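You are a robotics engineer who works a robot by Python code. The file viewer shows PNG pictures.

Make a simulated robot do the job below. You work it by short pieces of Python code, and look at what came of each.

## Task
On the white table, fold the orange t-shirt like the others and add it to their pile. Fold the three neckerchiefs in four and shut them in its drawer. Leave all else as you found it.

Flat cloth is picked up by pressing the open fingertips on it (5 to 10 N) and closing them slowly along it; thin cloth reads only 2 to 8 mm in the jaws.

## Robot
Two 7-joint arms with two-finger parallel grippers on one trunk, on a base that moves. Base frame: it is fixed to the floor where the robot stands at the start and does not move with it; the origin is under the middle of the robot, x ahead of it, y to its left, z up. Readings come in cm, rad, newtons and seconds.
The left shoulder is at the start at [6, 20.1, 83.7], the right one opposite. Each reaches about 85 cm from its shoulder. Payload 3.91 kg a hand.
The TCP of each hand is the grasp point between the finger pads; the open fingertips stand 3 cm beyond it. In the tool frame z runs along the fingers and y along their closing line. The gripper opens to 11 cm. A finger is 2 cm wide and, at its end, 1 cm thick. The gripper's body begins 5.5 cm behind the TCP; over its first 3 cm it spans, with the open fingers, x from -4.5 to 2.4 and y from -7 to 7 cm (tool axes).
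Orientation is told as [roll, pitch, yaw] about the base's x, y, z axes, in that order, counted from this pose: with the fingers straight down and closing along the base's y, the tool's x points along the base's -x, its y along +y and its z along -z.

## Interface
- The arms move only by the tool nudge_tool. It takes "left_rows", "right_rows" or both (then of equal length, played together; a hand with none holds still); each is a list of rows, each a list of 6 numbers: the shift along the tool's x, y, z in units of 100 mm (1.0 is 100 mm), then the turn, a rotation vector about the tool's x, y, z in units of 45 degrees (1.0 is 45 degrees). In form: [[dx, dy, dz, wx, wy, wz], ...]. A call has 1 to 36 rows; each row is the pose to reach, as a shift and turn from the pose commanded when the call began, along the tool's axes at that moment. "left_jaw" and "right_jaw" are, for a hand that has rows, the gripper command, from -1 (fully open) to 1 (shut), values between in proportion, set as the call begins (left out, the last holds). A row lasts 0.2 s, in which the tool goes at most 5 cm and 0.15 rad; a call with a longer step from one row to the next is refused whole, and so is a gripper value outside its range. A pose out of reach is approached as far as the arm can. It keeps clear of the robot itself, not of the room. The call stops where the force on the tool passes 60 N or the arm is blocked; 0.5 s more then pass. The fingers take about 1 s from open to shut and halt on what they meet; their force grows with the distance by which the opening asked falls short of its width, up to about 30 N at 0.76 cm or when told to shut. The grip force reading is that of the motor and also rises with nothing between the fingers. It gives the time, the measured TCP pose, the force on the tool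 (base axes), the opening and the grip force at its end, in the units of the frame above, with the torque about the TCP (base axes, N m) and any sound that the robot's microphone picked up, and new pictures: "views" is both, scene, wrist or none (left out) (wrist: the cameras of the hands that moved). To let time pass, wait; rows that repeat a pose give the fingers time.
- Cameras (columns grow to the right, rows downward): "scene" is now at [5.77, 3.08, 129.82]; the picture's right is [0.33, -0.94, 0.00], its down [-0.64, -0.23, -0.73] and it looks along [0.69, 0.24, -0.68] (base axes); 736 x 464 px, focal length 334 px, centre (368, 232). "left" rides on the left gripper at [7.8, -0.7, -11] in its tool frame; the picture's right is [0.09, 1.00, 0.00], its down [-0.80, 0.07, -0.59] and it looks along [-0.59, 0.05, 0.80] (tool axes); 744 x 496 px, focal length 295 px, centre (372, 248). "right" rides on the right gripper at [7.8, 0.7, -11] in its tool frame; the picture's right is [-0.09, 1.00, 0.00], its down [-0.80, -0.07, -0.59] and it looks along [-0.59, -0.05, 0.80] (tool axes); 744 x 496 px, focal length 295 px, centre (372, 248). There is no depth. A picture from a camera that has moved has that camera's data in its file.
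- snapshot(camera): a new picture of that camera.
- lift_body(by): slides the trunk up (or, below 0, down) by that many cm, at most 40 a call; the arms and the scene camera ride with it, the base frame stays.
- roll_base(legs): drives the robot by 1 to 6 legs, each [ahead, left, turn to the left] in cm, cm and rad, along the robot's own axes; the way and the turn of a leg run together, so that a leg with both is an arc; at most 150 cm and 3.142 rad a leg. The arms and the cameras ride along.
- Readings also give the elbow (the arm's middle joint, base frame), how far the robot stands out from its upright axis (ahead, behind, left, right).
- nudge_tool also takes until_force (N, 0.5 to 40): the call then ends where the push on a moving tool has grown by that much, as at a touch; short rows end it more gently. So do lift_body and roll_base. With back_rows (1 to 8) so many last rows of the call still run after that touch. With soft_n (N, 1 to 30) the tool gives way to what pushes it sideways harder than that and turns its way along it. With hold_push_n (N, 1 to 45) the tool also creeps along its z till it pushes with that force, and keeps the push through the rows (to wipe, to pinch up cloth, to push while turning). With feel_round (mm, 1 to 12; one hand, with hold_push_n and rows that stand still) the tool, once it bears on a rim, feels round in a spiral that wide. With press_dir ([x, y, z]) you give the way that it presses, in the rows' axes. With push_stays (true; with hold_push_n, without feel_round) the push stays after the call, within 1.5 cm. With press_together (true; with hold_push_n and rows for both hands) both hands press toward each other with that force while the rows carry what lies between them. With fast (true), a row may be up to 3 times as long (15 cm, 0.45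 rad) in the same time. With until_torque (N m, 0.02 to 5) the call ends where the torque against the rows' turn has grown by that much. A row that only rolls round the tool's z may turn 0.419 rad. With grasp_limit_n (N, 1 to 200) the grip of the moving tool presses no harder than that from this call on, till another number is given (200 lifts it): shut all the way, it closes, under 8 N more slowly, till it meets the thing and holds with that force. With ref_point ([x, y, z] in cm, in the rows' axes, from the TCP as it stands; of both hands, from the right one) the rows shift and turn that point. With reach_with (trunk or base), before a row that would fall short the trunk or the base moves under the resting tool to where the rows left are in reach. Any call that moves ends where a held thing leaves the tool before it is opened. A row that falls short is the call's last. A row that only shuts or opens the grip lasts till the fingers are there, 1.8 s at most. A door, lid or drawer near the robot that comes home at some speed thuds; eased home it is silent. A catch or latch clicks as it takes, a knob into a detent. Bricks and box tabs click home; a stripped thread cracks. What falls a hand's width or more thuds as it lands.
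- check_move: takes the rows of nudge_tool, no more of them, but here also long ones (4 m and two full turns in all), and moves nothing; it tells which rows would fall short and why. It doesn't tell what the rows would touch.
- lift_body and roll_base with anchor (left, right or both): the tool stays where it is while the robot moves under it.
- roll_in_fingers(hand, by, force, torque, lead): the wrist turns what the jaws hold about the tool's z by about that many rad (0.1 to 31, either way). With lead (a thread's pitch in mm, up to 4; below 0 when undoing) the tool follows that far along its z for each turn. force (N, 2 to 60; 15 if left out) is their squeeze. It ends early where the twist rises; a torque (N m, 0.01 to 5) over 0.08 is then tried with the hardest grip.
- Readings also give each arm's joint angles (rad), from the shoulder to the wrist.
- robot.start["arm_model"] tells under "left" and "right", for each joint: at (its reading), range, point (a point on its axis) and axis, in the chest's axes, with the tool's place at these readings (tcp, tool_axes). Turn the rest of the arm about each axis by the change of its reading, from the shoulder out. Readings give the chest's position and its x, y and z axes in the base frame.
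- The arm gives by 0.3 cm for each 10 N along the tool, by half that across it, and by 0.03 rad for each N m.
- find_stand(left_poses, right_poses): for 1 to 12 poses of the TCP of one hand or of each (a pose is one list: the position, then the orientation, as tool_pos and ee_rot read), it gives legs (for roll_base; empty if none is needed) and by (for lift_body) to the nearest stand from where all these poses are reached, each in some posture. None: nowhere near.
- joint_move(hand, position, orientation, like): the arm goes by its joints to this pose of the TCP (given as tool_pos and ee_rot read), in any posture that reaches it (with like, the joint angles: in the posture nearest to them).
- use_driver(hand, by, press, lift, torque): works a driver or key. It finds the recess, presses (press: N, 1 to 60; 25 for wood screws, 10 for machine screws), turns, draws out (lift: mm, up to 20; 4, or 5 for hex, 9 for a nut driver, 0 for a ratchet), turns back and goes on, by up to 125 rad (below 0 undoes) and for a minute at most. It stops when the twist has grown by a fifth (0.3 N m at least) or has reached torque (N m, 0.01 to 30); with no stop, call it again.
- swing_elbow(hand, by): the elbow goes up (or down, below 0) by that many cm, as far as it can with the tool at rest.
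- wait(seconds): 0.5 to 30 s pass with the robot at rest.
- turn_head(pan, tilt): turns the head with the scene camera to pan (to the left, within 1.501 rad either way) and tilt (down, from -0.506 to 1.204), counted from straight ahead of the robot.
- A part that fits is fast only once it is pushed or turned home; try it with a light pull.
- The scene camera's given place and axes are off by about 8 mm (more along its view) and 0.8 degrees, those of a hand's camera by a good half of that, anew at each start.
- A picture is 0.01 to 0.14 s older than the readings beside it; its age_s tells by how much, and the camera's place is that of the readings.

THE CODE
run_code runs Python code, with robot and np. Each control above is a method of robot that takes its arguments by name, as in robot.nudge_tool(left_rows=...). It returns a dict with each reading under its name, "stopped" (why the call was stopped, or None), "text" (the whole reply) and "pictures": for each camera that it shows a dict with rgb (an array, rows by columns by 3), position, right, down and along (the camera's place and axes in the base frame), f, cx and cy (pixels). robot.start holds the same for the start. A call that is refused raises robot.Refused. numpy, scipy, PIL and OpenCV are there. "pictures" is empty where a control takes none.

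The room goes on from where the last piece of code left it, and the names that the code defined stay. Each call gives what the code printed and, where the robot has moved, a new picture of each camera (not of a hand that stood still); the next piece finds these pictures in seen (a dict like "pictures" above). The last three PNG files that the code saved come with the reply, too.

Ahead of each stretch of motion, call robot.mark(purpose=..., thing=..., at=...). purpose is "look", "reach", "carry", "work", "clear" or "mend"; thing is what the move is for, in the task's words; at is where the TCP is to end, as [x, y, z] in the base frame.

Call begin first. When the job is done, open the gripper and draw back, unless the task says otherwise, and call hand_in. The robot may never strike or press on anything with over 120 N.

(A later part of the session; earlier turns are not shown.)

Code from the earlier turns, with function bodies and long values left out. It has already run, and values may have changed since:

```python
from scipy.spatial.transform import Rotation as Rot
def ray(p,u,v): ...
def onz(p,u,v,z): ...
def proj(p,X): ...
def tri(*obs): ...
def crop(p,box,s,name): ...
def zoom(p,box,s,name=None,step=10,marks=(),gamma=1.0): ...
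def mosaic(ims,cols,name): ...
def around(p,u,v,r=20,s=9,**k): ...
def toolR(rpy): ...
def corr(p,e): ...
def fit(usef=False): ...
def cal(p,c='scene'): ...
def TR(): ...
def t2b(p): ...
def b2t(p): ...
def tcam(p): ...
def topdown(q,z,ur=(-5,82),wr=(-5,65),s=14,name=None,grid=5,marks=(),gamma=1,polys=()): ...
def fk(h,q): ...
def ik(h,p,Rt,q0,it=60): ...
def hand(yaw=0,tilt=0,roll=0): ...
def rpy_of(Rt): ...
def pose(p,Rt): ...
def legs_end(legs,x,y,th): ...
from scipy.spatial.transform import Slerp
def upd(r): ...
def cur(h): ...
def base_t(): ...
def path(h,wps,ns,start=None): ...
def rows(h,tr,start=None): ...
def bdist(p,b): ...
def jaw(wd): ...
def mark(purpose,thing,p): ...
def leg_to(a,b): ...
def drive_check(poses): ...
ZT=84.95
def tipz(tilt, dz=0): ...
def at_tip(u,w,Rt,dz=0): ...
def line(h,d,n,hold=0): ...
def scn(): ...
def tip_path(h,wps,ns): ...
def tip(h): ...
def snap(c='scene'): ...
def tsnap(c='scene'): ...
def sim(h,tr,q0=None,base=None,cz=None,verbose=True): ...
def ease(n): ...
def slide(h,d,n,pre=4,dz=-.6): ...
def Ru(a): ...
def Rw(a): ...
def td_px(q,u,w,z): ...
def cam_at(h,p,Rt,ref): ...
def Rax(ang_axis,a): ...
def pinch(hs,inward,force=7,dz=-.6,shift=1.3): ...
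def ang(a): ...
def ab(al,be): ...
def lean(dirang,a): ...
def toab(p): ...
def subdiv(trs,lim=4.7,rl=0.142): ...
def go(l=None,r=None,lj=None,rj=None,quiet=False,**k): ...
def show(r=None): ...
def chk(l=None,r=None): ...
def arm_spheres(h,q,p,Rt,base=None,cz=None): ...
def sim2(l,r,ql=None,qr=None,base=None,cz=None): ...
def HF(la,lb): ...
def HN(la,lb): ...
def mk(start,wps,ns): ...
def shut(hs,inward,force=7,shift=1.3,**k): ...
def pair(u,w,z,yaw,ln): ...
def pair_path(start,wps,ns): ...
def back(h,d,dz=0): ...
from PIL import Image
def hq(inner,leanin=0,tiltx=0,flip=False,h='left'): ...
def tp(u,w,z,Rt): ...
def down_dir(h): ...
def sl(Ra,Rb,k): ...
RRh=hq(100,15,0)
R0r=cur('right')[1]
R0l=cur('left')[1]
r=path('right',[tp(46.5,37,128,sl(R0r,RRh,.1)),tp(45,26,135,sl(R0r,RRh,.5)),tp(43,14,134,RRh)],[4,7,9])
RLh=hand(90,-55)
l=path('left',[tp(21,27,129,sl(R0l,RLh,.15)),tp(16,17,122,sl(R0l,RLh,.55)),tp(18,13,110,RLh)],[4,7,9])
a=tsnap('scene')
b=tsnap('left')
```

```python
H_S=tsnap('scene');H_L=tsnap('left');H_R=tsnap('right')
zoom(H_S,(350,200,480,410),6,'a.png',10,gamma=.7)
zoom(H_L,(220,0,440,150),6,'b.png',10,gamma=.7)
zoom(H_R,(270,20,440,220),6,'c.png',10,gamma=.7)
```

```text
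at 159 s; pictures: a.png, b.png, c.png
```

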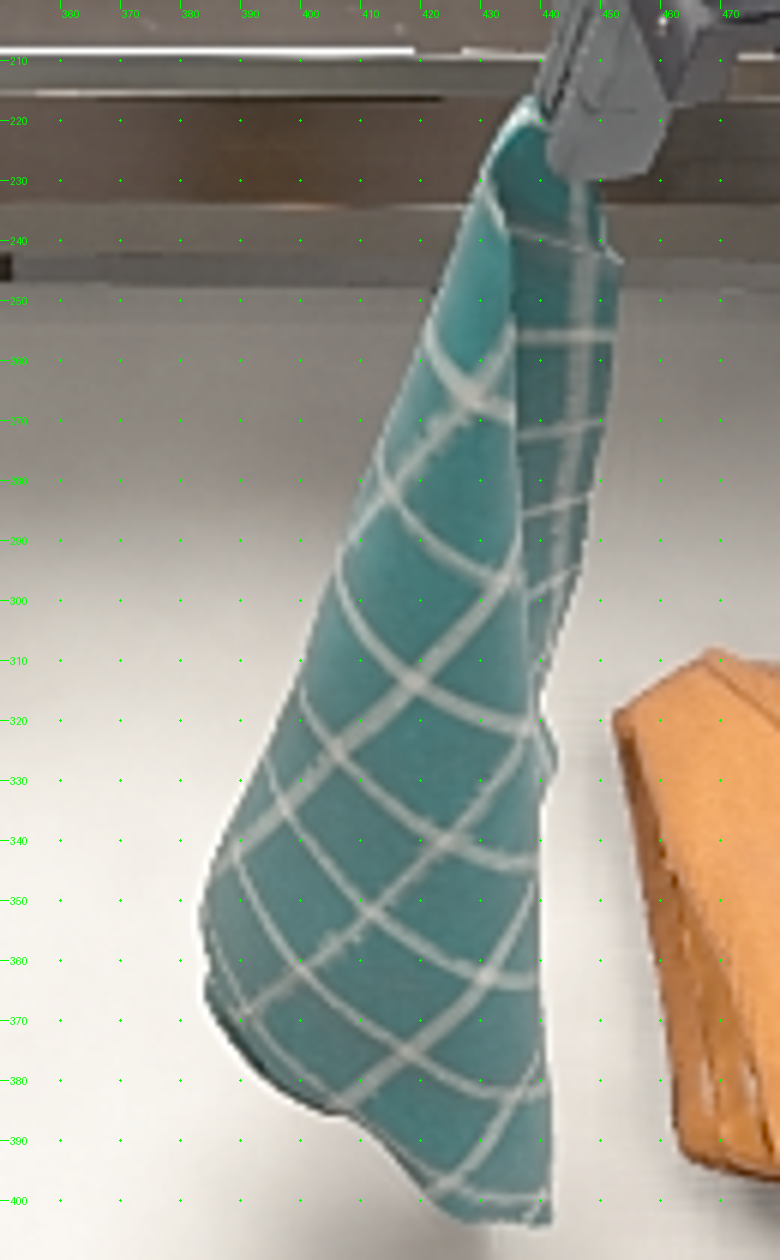

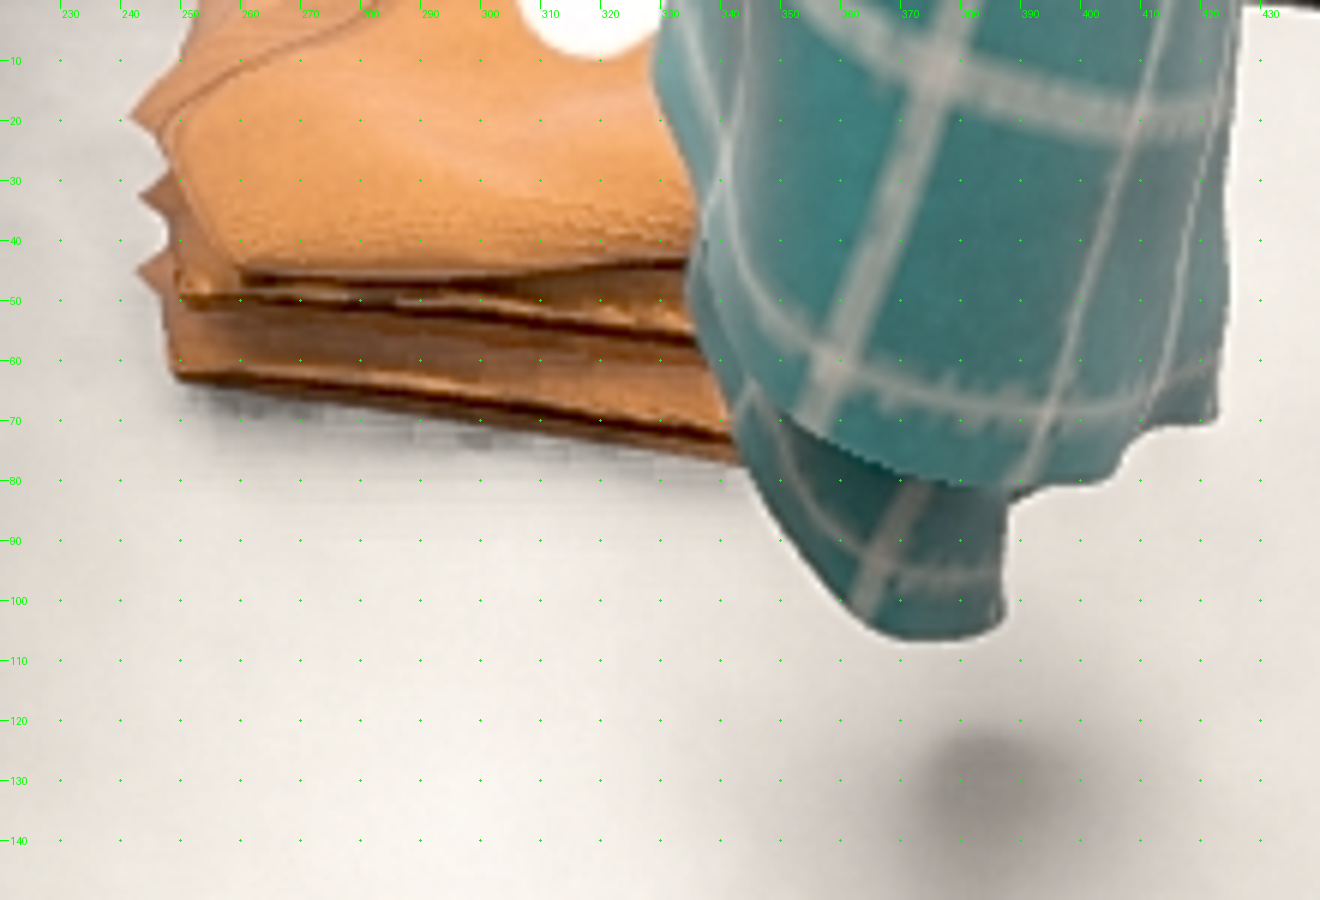

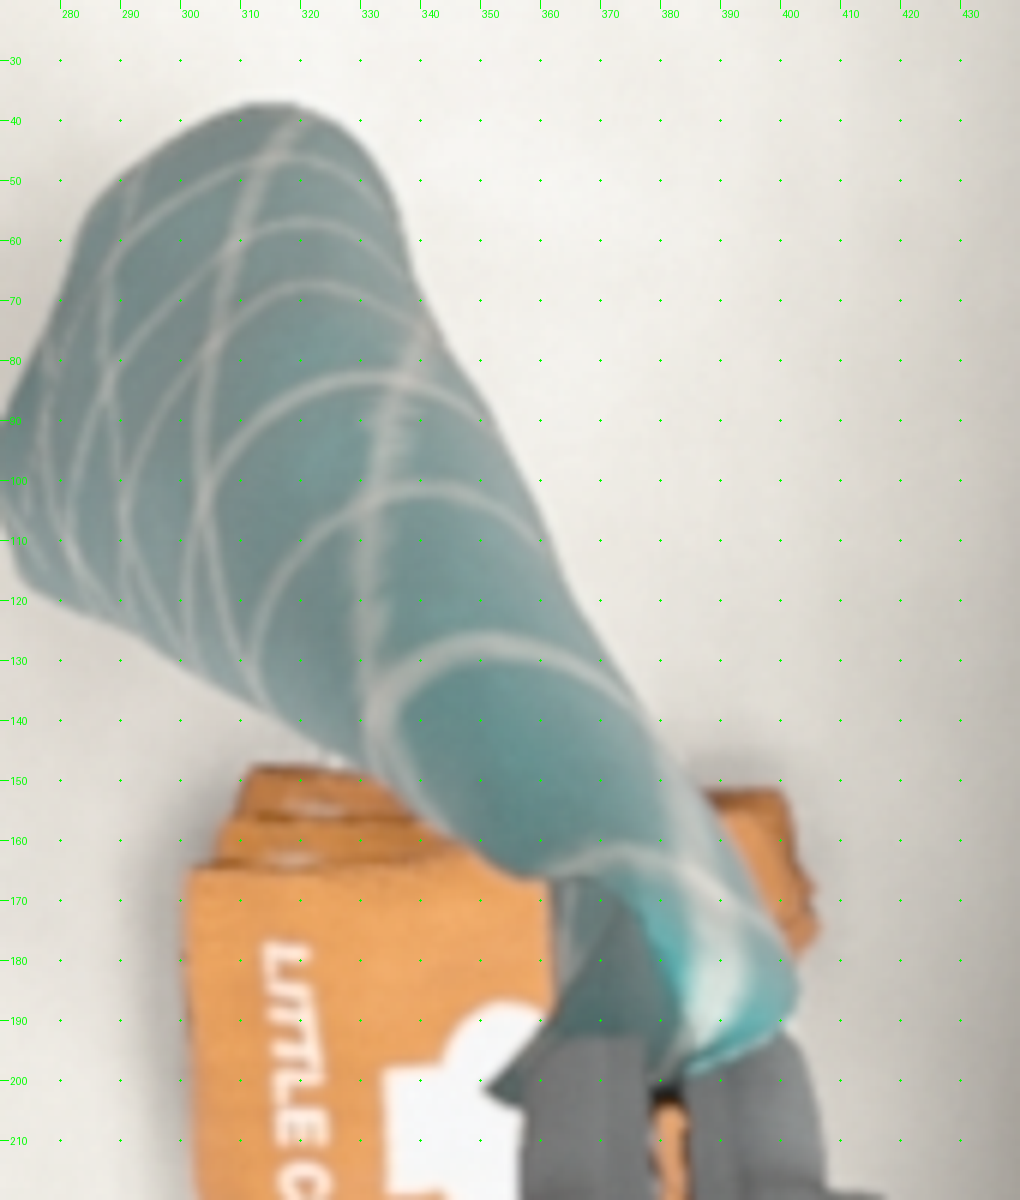

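```python
ims=[]
for k in range(4):
    s=tsnap('scene');rr=tsnap('right')
    ims.append((zoom(s,(360,200,470,410),3.3,None,20,gamma=.7),zoom(rr,(260,20,430,220),2.1,None,20,gamma=.7)))
    if k<3: upd(robot.wait(seconds=1.0))
W=sum(i[0].width for i in ims); M=Image.new('RGB',(W,ims[0][0].height+ims[0][1].height))
x=0
for a,b in ims: M.paste(a,(x,0));M.paste(b,(x,a.height));x+=a.width
M.save('a.png')
```

```text
at 164 s; pictures: scene, a.png
```

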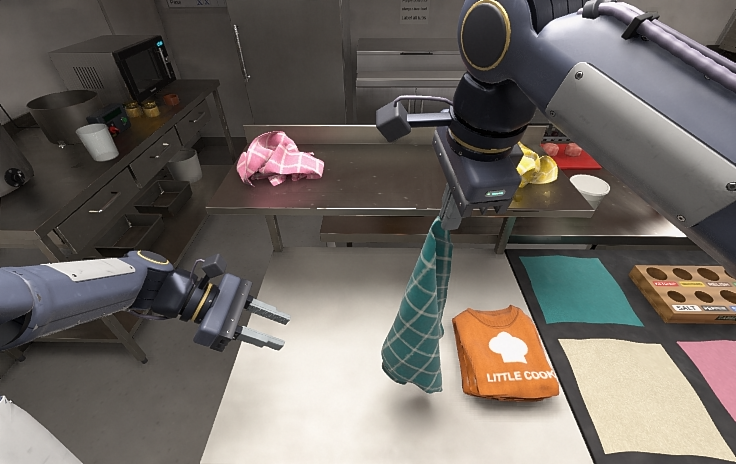

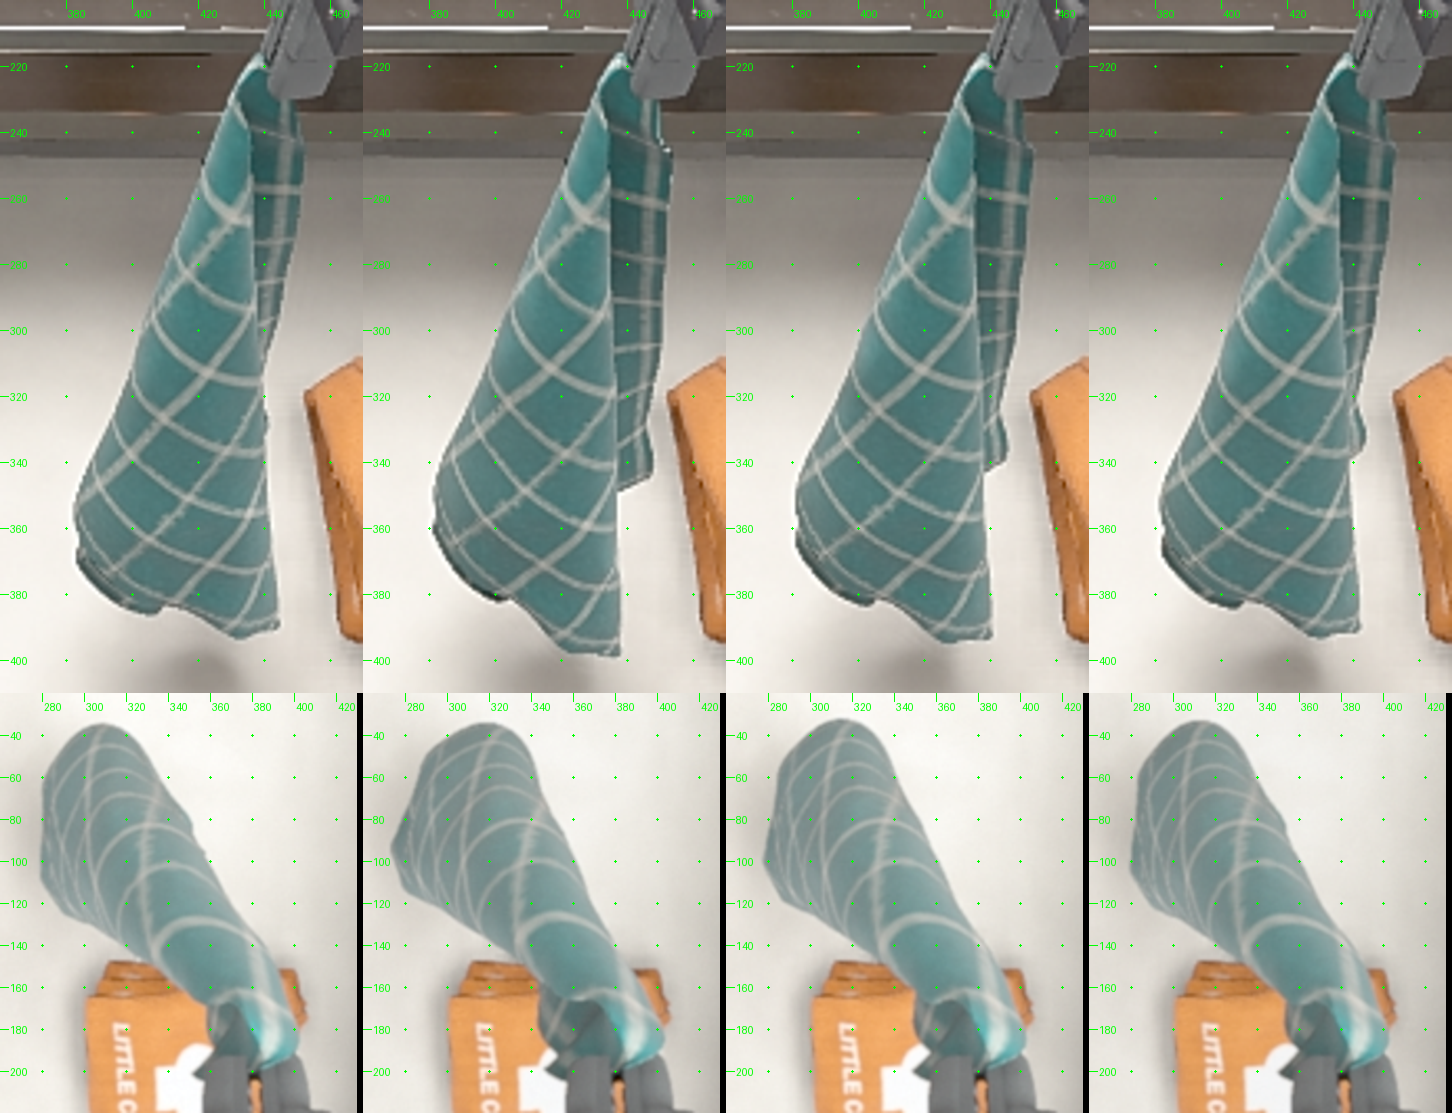

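```python
H_S=tsnap('scene');H_L=tsnap('left');H_R=tsnap('right')
def onw(q,x,y,w):
    o,d=ray(q,x,y); return o+d*(w-o[1])/d[1]
def onu(q,x,y,u):
    o,d=ray(q,x,y); return o+d*(u-o[0])/d[0]
for w in (12,15,18,21): print(w,onw(H_S,440,338,w).round(1),onw(H_S,444,362,w).round(1))
for u in (38,40,42,44): print(u,onu(H_L,375,107,u).round(1))
print('shadow',onz(H_L,384,131,ZT))
zoom(H_L,(220,0,440,150),5,'b.png',10,gamma=.7)
```

```text
12 [ 44.7  12.  110.2] [ 46.4  12.  102.3]
15 [ 45.7  15.  105.5] [47.7 15.  96.9]
18 [ 46.8  18.  100.7] [48.9 18.  91.4]
21 [47.8 21.  96. ] [50.1 21.  85.9]
38 [38.  12.4 96.2]
40 [40.  12.4 94.2]
42 [42.  12.3 92.1]
44 [44.  12.3 90. ]
shadow [44.285 10.411 84.95 ]
at 164 s; pictures: b.png
```

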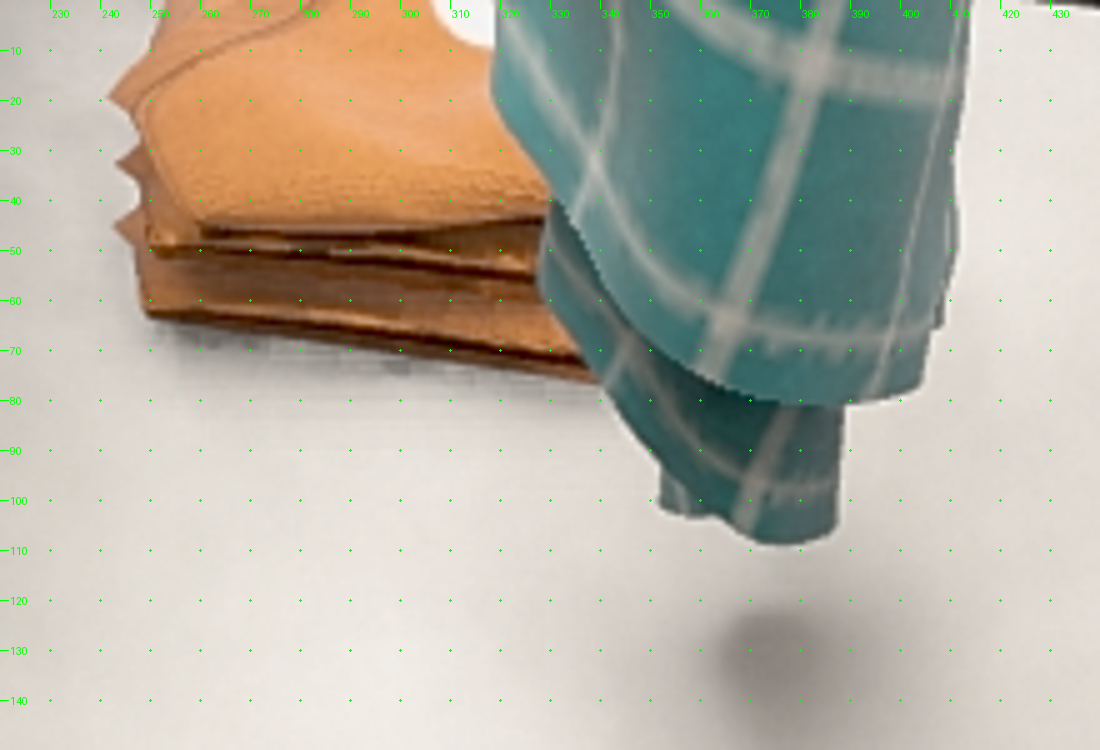

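```python
n=22; ks=ease(n)
r=[]
for k in ks:
    Rt=Ru(14)@hand(-80+195*k); r.append(tp(42.8-1.8*k,14+1*k,133.7-4.5*k**2,Rt))
RLh=hand(90,-70)
l=path('left',[tp(24,12,105,RLh)],[n]); 
sim2(l,r)
mark('reach','side corner of the teal neckerchief',l[-1][0])
go(l+[l[-1]]*4,r+[r[-1]]*4)
```

```text
left ikerr 0.00 reach 34..37 dq 0.02 j6 1.23..1.26 {} q [ 0.15  0.53 -0.21  2.03  0.98  1.23  0.55]
right ikerr 0.00 reach 50..53 dq 0.22 j6 1.58..1.70 {} q [-0.59  0.22  0.13  1.39 -0.45  1.58 -1.31]
arms (26.4, 'cam', 'fi', 20) j7 [ 0.55 -1.31] [0.88 1.96]
Traceback (most recent call last):
  File "code102", line 10, in <module>
    go(l+[l[-1]]*4,r+[r[-1]]*4)
    ~~^^^^^^^^^^^^^^^^^^^^^^^^^
  File "code55", line 16, in go
    res=upd(robot.nudge_tool(**a,**k))
            ~~~~~~~~~~~~~~~~^^^^^^^^^
Refused: the rows must be a list of 1 to 36 entries
at 164 s; pictures: none, as the robot has not moved
```

```python
def trap(n,a=5):
    v=np.minimum(1,np.minimum(np.arange(1,n+1),np.arange(n,0,-1))/(a+1.)); return np.cumsum(v)/v.sum()
n=31; ks=trap(n,5)
r=[tp(42.8-1.8*k,14+1*k,133.7-4.5*k**2,Ru(14)@hand(-80+195*k)) for k in ks]
l=path('left',[tp(24,12,105,RLh)],[n]); 
go(l+[l[-1]]*3,r+[r[-1]]*3)
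```

```text
left tip [23.97 11.97 20.06] ytr [ 90. -70.   0.] F [-0.  -0.5  0.1] jaw 3.96 0.0 elb [  1.  -4. 140.] q [ 0.16  0.52 -0.2   2.05  0.98  1.23  0.55]
right tip [41.01 15.05 44.26] ytr [114.  -6. -13.] F [-0.5  0.4 -0.7] jaw 0.15 19.5 elb [ 61. -14. 146.] q [-0.58  0.21  0.15  1.4  -0.46  1.58 -1.3 ]
t 170.7 base [ 33.437 -26.077   1.576] chest z 113.54
at 171 s; pictures: scene, right, left
```

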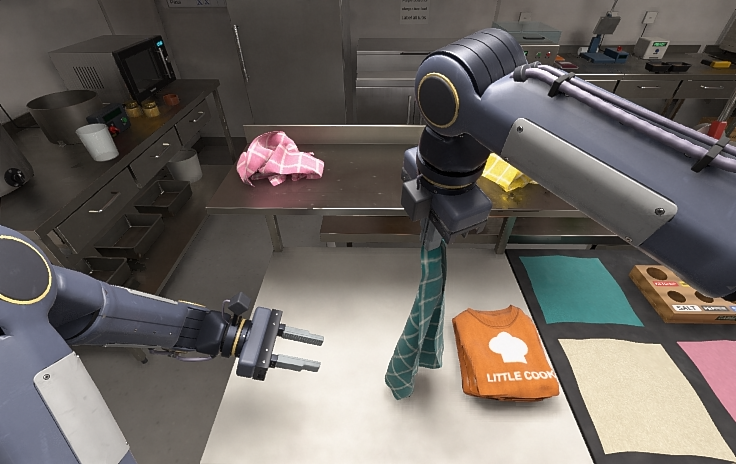

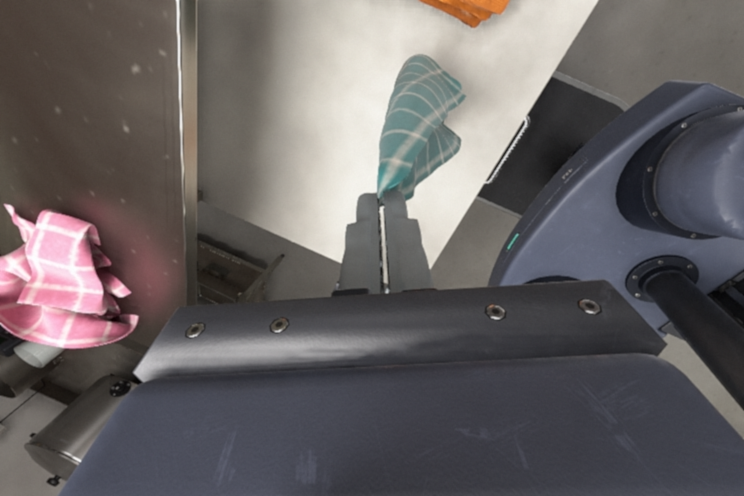

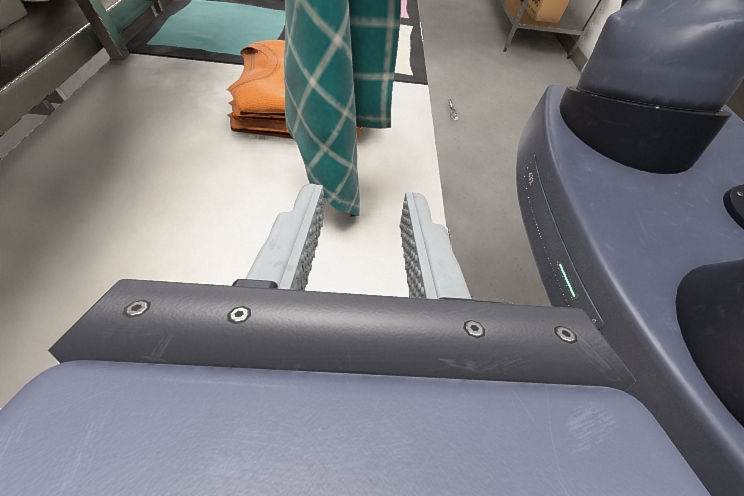

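```python
H_S=tsnap('scene');H_L=tsnap('left');H_R=tsnap('right')
zoom(H_S,(330,220,480,430),5.5,'a.png',10,gamma=.7)
zoom(H_L,(200,0,520,260),4,'b.png',20,gamma=.7)
zoom(H_R,(270,20,500,240),4.5,'c.png',10,gamma=.7)
```

```text
at 172 s; pictures: a.png, b.png, c.png
```

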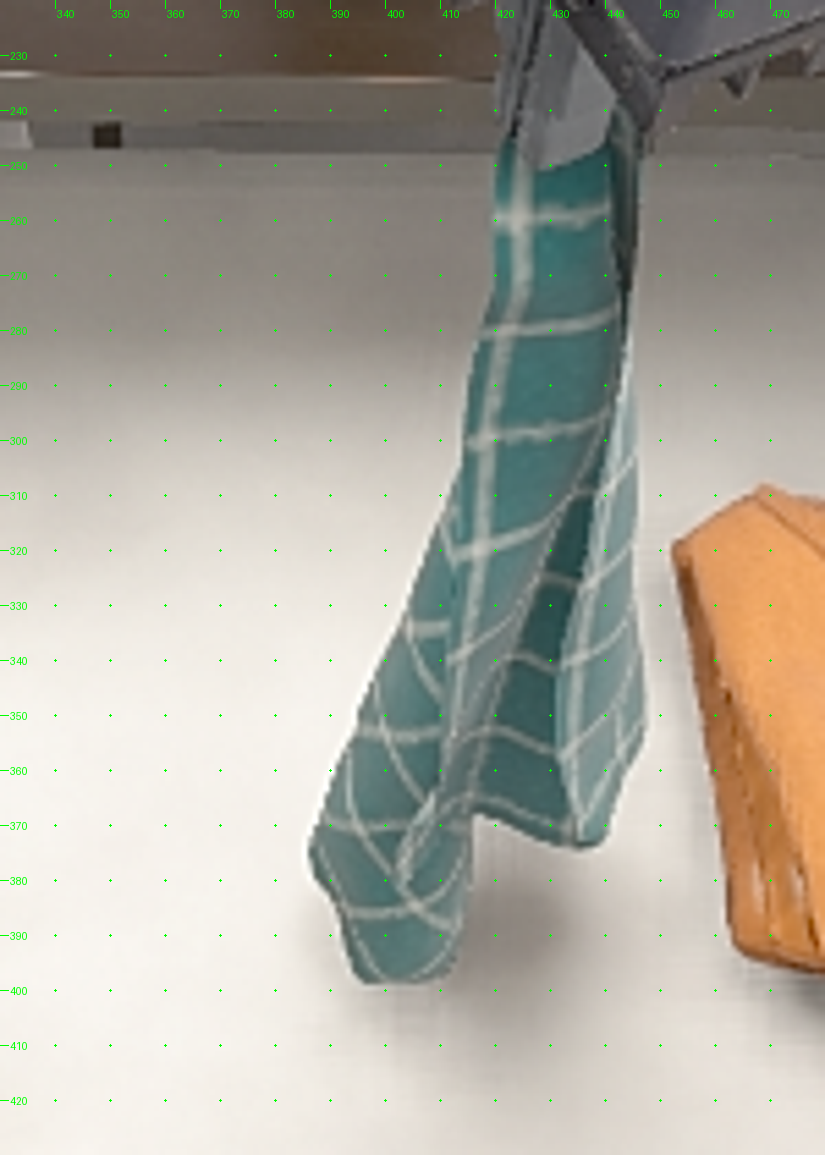

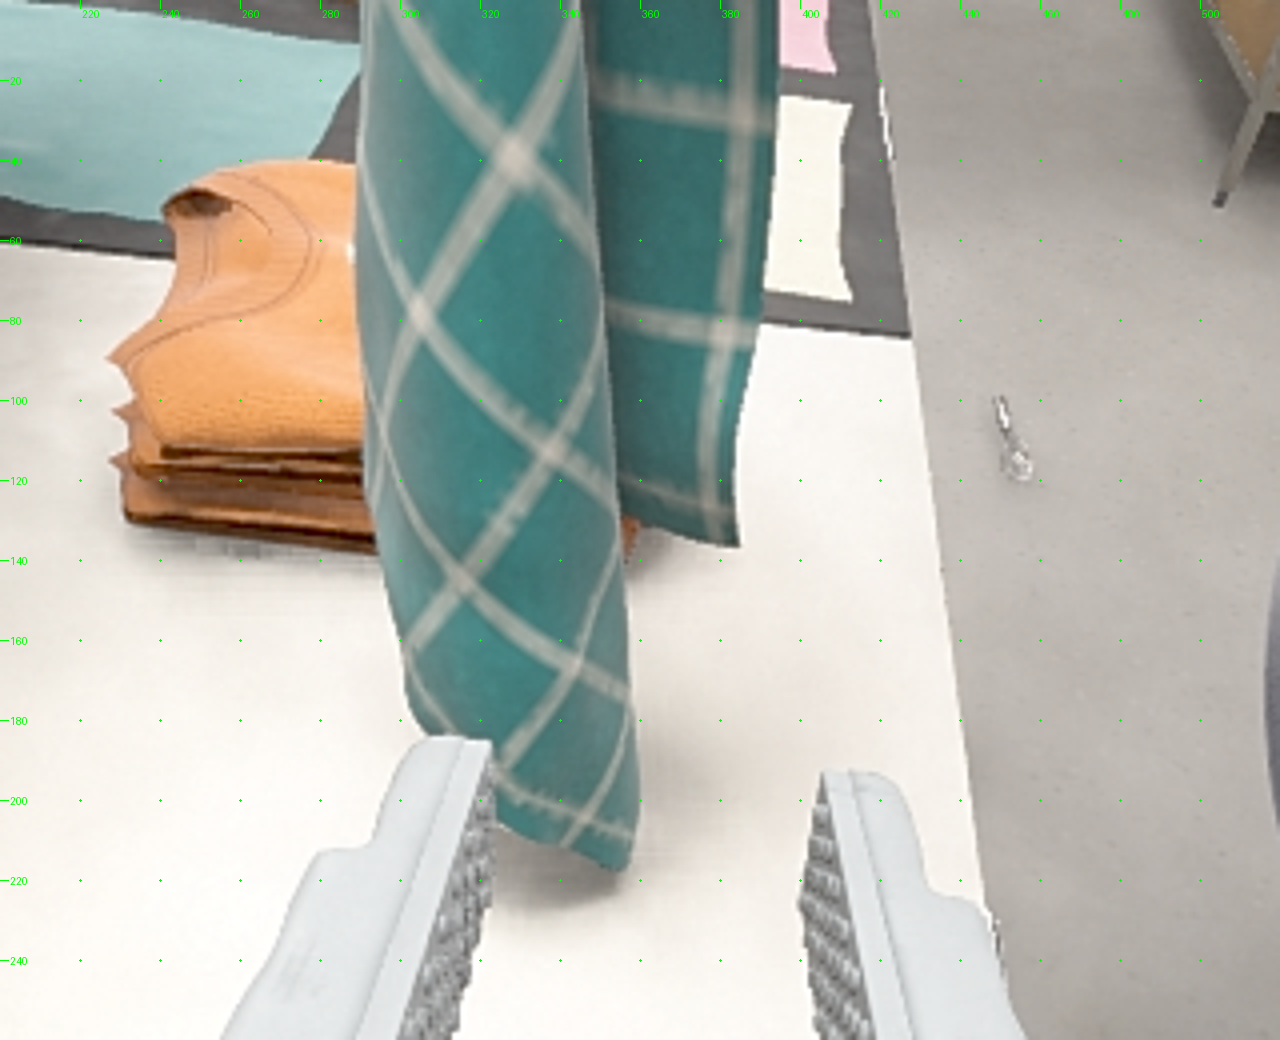

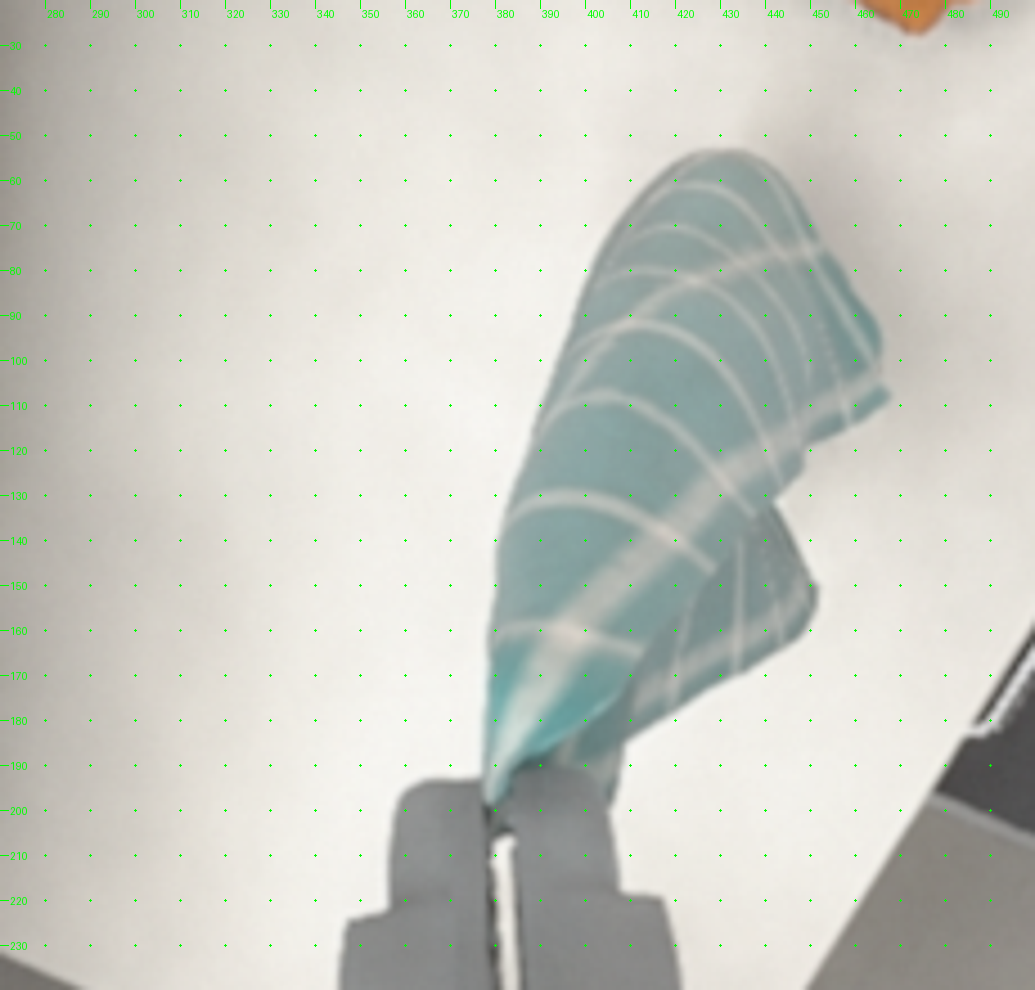

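```python
def T(*o):
    X,e=tri(*o); print(X.round(2),[list(map(float,x)) for x in e]); return X
T((H_S,402,381),(H_L,384.5,136.5))
T((H_S,436,374),(H_L,384.5,136.5))
T((H_S,402,381),(H_R,451,153))
T((H_S,436,374),(H_R,467,108))
T((H_S,432,356),(H_R,467,108))
T((H_S,410,364),(H_R,451,153))
T((H_S,400,399),(H_L,356,218))
H_S2=tsnap('scene');H_L2=tsnap('left');H_R2=tsnap('right')
zoom(H_S2,(380,300,456,405),11,'a.png',5,gamma=.6)
zoom(H_R2,(400,60,480,200),8,'c.png',10,gamma=1)
```

```text
[38.85 10.28 98.57] [[0.2, -0.6], [0.8, 0.8]]
[45.08 11.33 95.53] [[-3.3, 9.0], [-10.9, -11.2]]
[38.63  9.96 99.15] [[-0.7, -0.4], [0.9, -0.7]]
[ 44.78  10.86 100.34] [[-1.5, -0.7], [1.9, -1.7]]
[ 44.39  11.56 104.83] [[2.9, 1.2], [-3.8, 3.7]]
[ 39.77  10.5  104.41] [[-0.8, -0.4], [1.0, -0.8]]
[39.31 12.62 85.2 ] [[-0.0, -0.0], [0.0, 0.0]]
at 172 s; pictures: a.png, c.png
```

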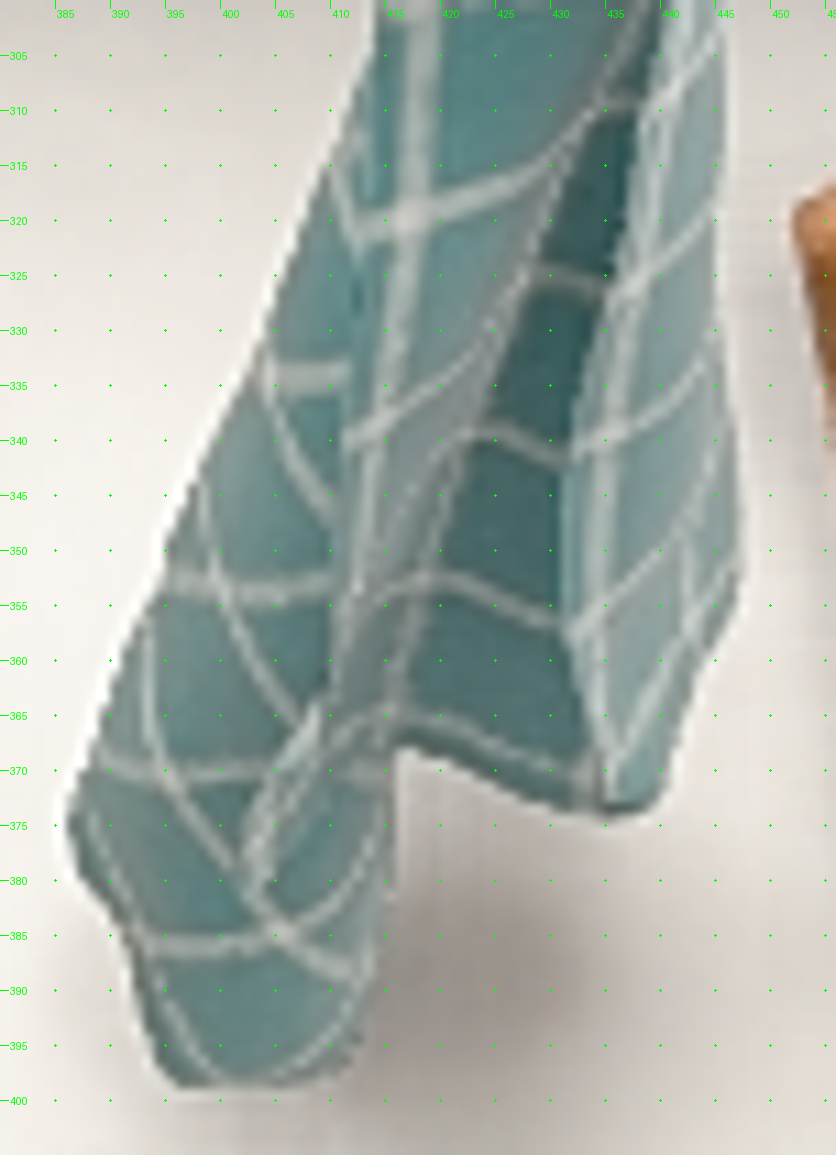

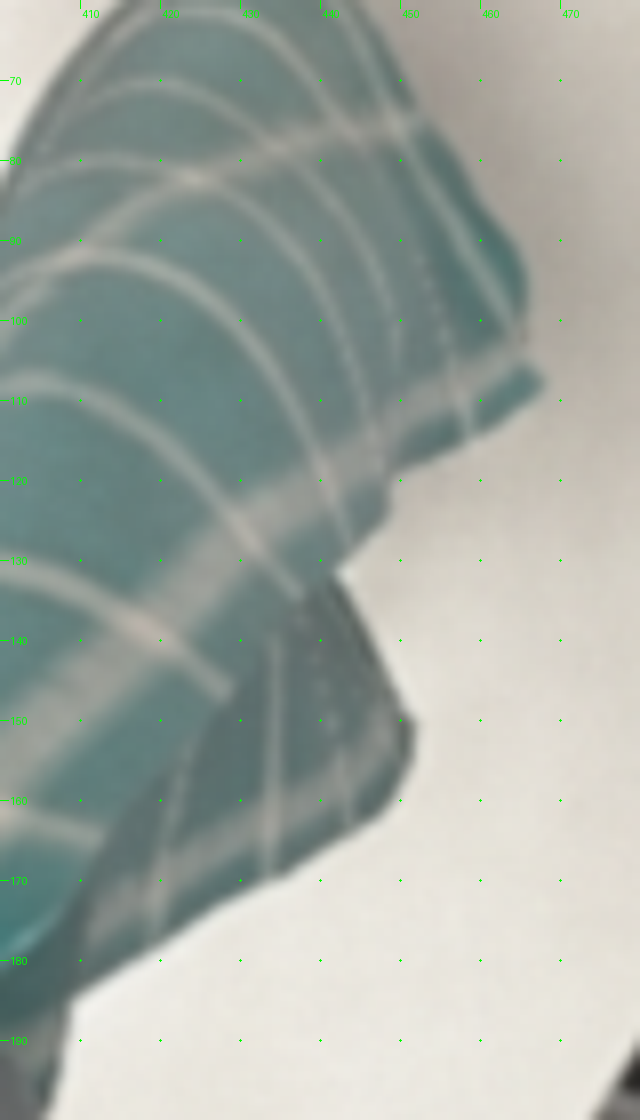

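```python
n=12; ks=trap(n,4)
r=[tp(41,15+4*k,129.2+1.2*np.sin(np.pi*k),Ru(14)@hand(115-40*k)) for k in ks]
def side(az,pitch): return hand(90+az,-(90-pitch))
l=path('left',[tp(29.3,12.6,100.9,side(30,10))],[n])
sim2(l,r); print(robot.check_move(left_rows=rows('left',l))['text'])
mark('reach','side corner of the teal neckerchief',l[-1][0])
go(l+[l[-1]]*4,r+[r[-1]]*4,lj=jaw(3.2))
```

```text
left ikerr 0.00 reach 23..33 dq 0.09 j6 1.07..1.20 {} q [ 0.27  0.76 -0.04  2.41  1.87  1.13 -0.22]
right ikerr 0.00 reach 50..53 dq 0.08 j6 1.57..1.61 {} q [-0.6   0.32  0.05  1.26 -0.44  1.57 -0.7 ]
arms (26.5, 'cam', 'fi', 0) j7 [-0.22 -1.3 ] [ 0.51 -0.7 ]
every row is in reach
left tip [29.33 12.58 15.99] ytr [121. -80.   1.] F [-0.3 -0.6 -0.1] jaw 3.37 0.1 elb [ -1.   2. 134.] q [ 0.26  0.76 -0.04  2.42  1.86  1.14 -0.22]
right tip [41.02 18.99 44.32] ytr [ 75.   3. -14.] F [ 0.   0.3 -0.3] jaw 0.15 20.0 elb [ 59. -12. 146.] q [-0.61  0.3   0.06  1.28 -0.45  1.57 -0.68]
t 174.9 base [ 33.437 -26.077   1.576] chest z 113.54
at 175 s; pictures: scene, right, left
```

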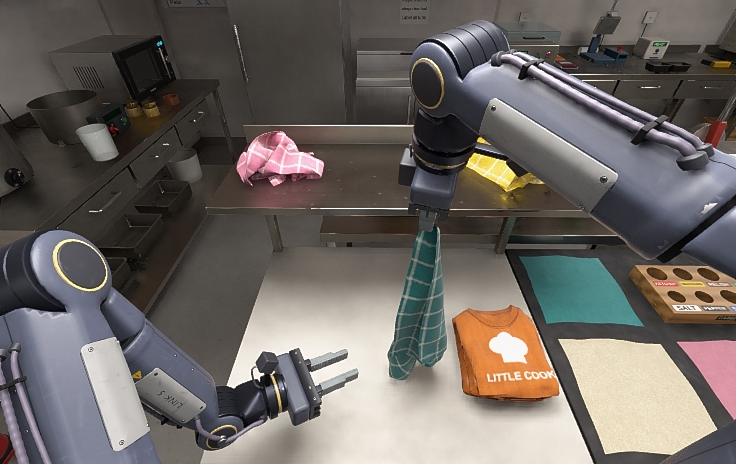

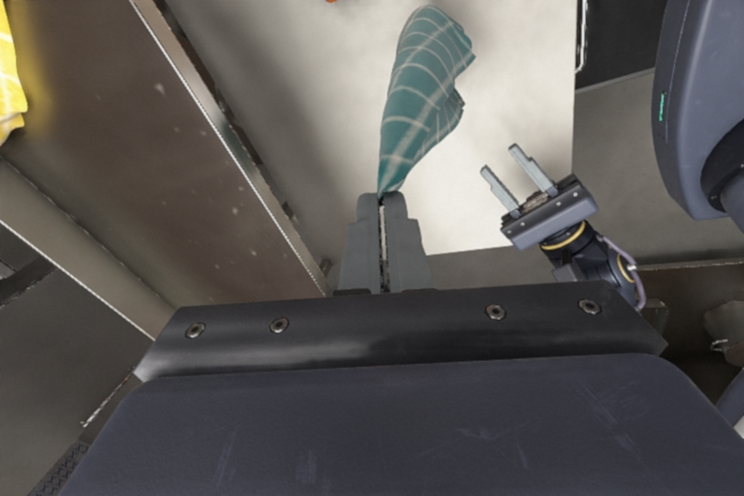

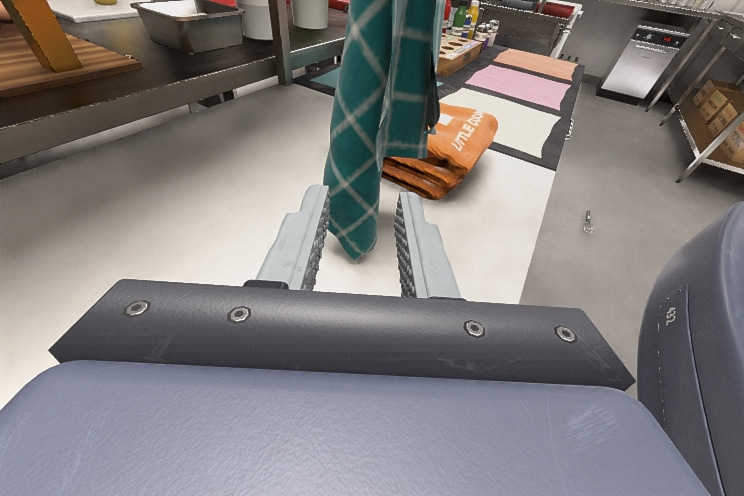

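```python
H_S=tsnap('scene');H_L=tsnap('left');H_R=tsnap('right')
zoom(H_S,(340,270,460,400),8,'a.png',10,gamma=.7)
zoom(H_L,(200,0,520,260),4,'b.png',20,gamma=.7)
zoom(H_R,(300,20,500,240),4.5,'c.png',10)
```

```text
at 176 s; pictures: a.png, b.png, c.png
```

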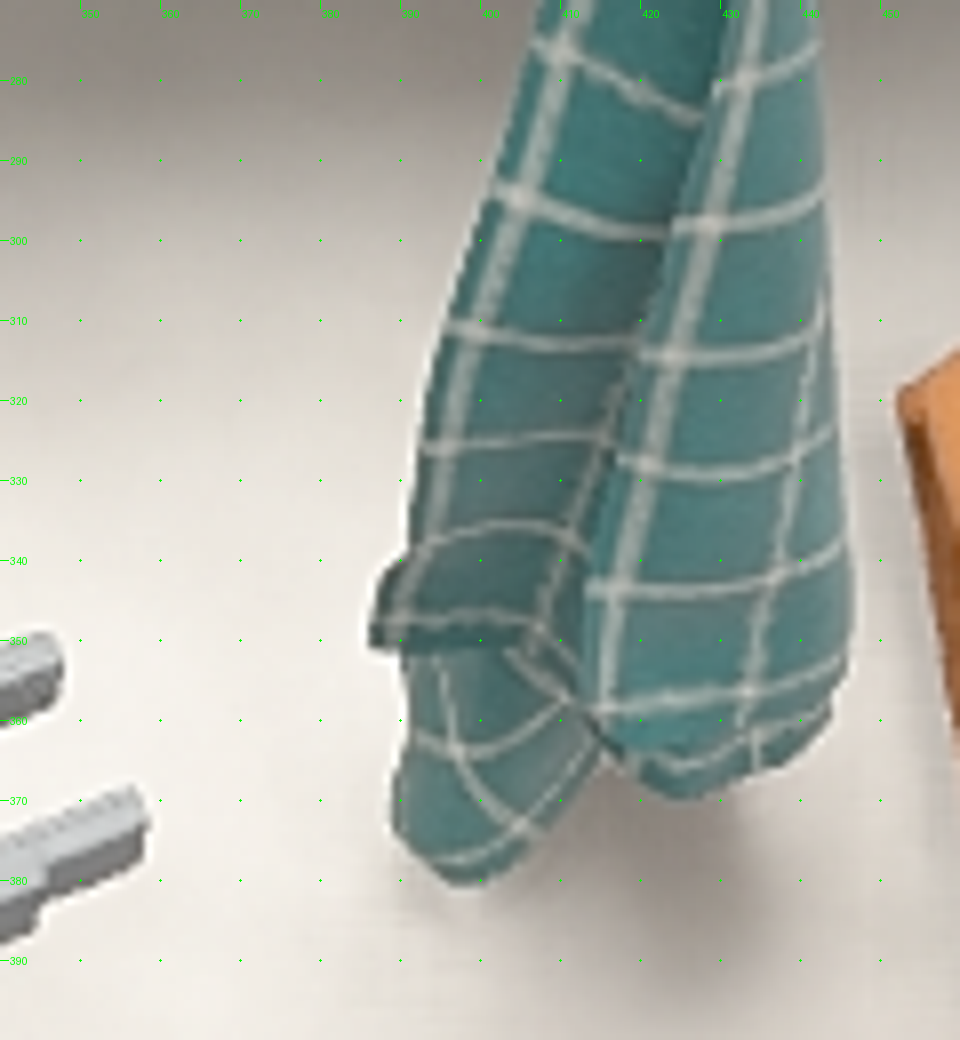

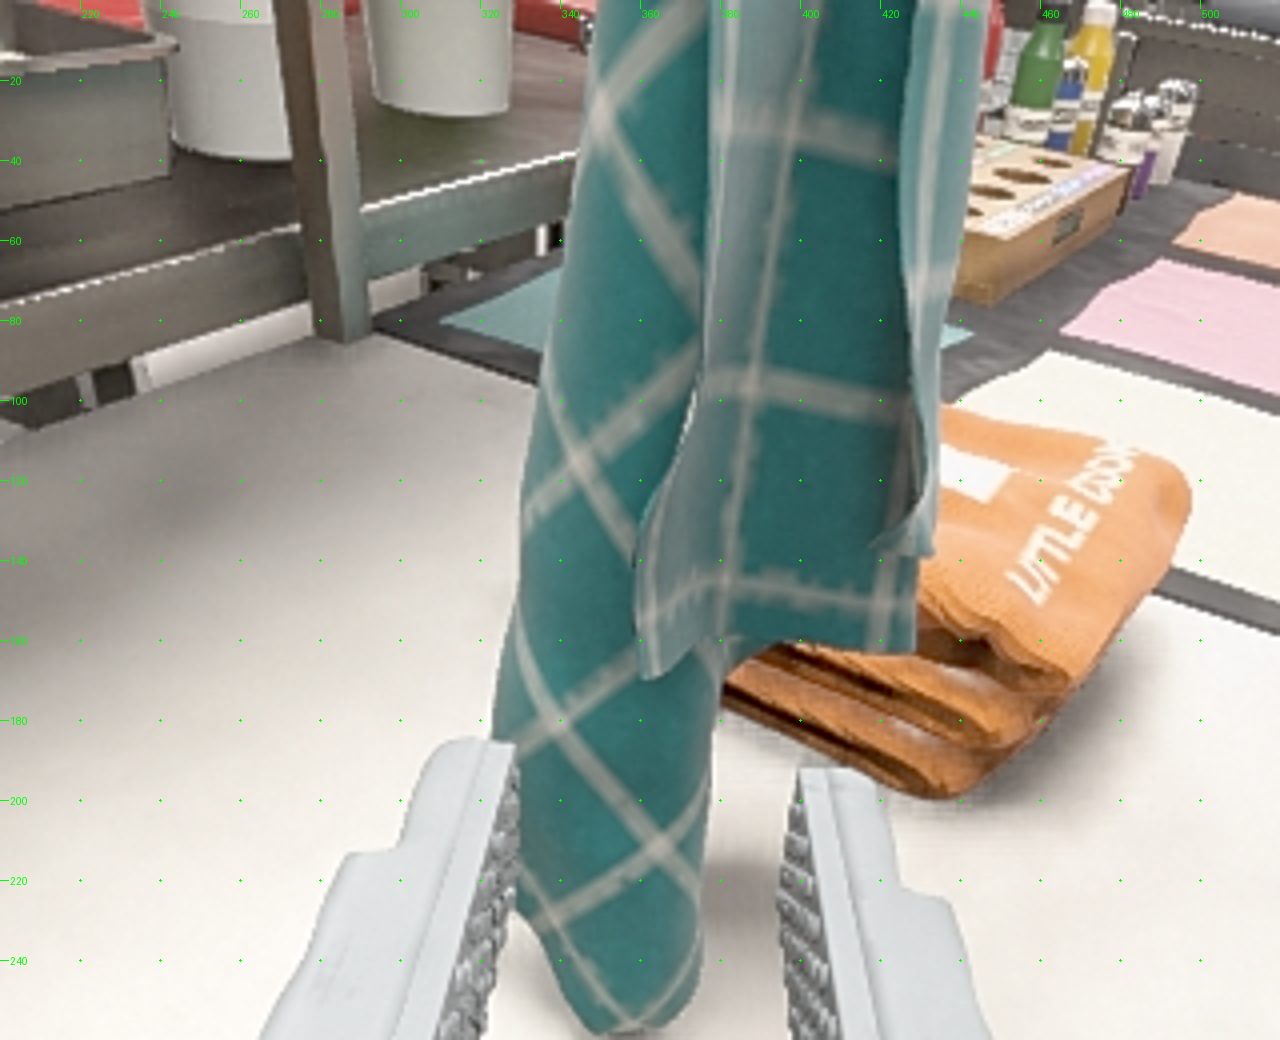

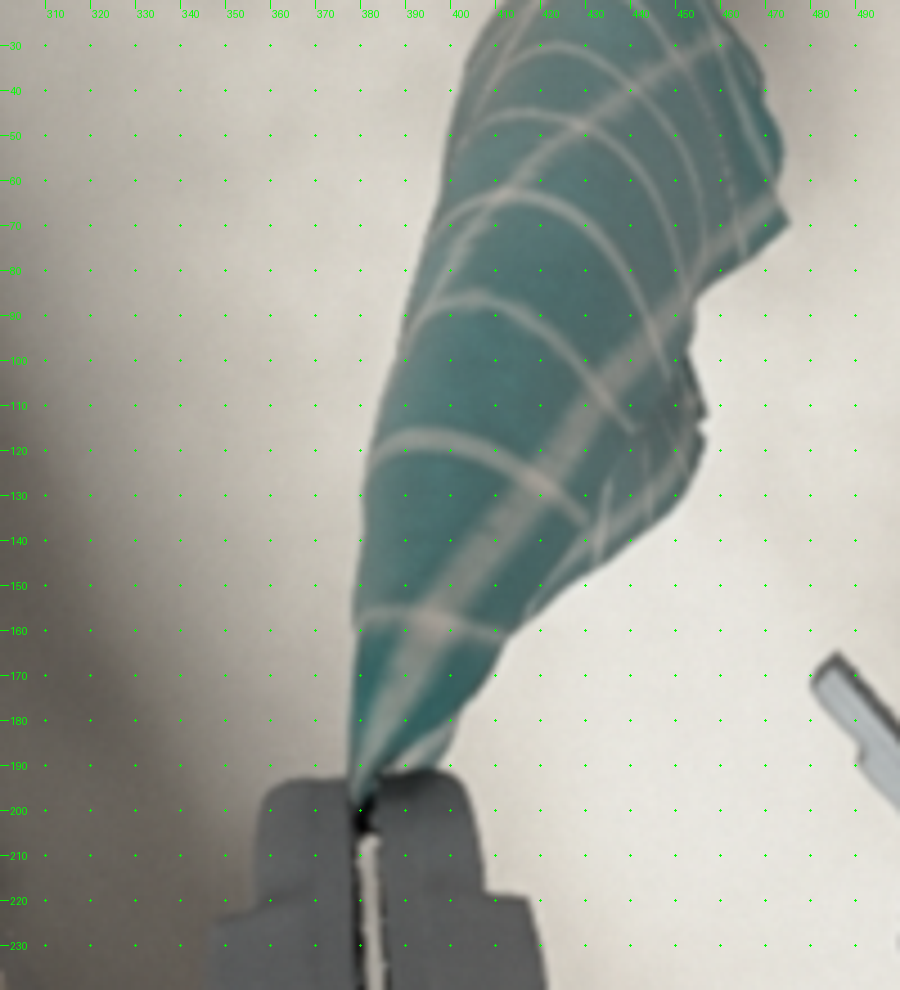

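```python
Cc=T((H_S,386,351),(H_L,361,170))
T((H_S,390,348),(H_L,363,154))
T((H_S,407,349),(H_L,381,146))
T((H_S,391.5,338.5),(H_L,374.5,98))
T((H_S,411,337),(H_L,388,96))
T((H_S,392.5,325.5),(H_L,378,35))
print('lobe'); T((H_S,397,364),(H_L,365,213));T((H_S,397,364),(H_L,339,180)); T((H_S,405,373),(H_L,365,213))
print('B'); T((H_S,413,359),(H_L,428,72)); T((H_S,416,363),(H_L,417,137))
```

```text
[35.94 16.62 98.22] [[-0.1, -0.6], [1.2, 1.0]]
[36.72 16.91 99.05] [[-0.2, -1.1], [2.1, 1.8]]
[40.24 17.23 98.19] [[-0.1, -1.0], [1.6, 1.5]]
[ 36.83  16.46 103.2 ] [[-0.2, -1.0], [2.3, 2.0]]
[ 40.78  17.47 102.09] [[-0.2, -0.7], [1.3, 1.1]]
[ 36.94  16.84 106.64] [[-0.0, -0.1], [0.2, 0.2]]
lobe
[38.54 17.28 91.88] [[-0.0, -0.7], [1.0, 0.9]]
[37.95 18.04 94.37] [[-2.4, -10.0], [18.7, 13.1]]
[40.33 17.37 89.83] [[-0.4, -5.2], [7.5, 6.6]]
B
[ 40.39  13.27 103.97] [[-1.7, -8.3], [16.1, 14.7]]
[41.69 14.28 99.08] [[-0.4, -3.6], [5.8, 5.5]]
at 176 s; pictures: none, as the robot has not moved
```

```python
RG=side(15,5)
l=path('left',[tp(33.8,15.1,100.2,sl(cur('left')[1],RG,.8)),tp(38.6,16.45,99.8,RG)],[4,5])
sim('left',l)
mark('reach','side corner of the teal neckerchief',l[-1][0])
go(l,None,lj=jaw(2.4))
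a=tsnap('left');b=tsnap('scene')
zoom(a,(240,60,500,300),4,'a.png',20,gamma=.7);zoom(b,(340,290,460,400),8,'b.png',10,gamma=.7)
```

```text
left ikerr 0.00 reach 25..33 dq 0.08 j6 1.07..1.12 {} q [ 0.11  0.97  0.07  2.08  1.74  1.07 -0.01]
left tip [38.65 16.46 14.82] ytr [107. -85.   2.] F [-0.3 -0.9  0. ] jaw 2.37 0.0 elb [  4.   8. 131.] q [ 0.1   0.97  0.06  2.1   1.76  1.08 -0.02]
right tip [41.06 18.98 44.26] ytr [ 75.   3. -14.] F [-0.1  0.6 -0.7] jaw 0.15 19.0 elb [ 59. -12. 146.] q [-0.61  0.3   0.06  1.28 -0.45  1.57 -0.68]
t 178.3 base [ 33.437 -26.077   1.576] chest z 113.58
at 178 s; pictures: scene, left, a.png, b.png
```

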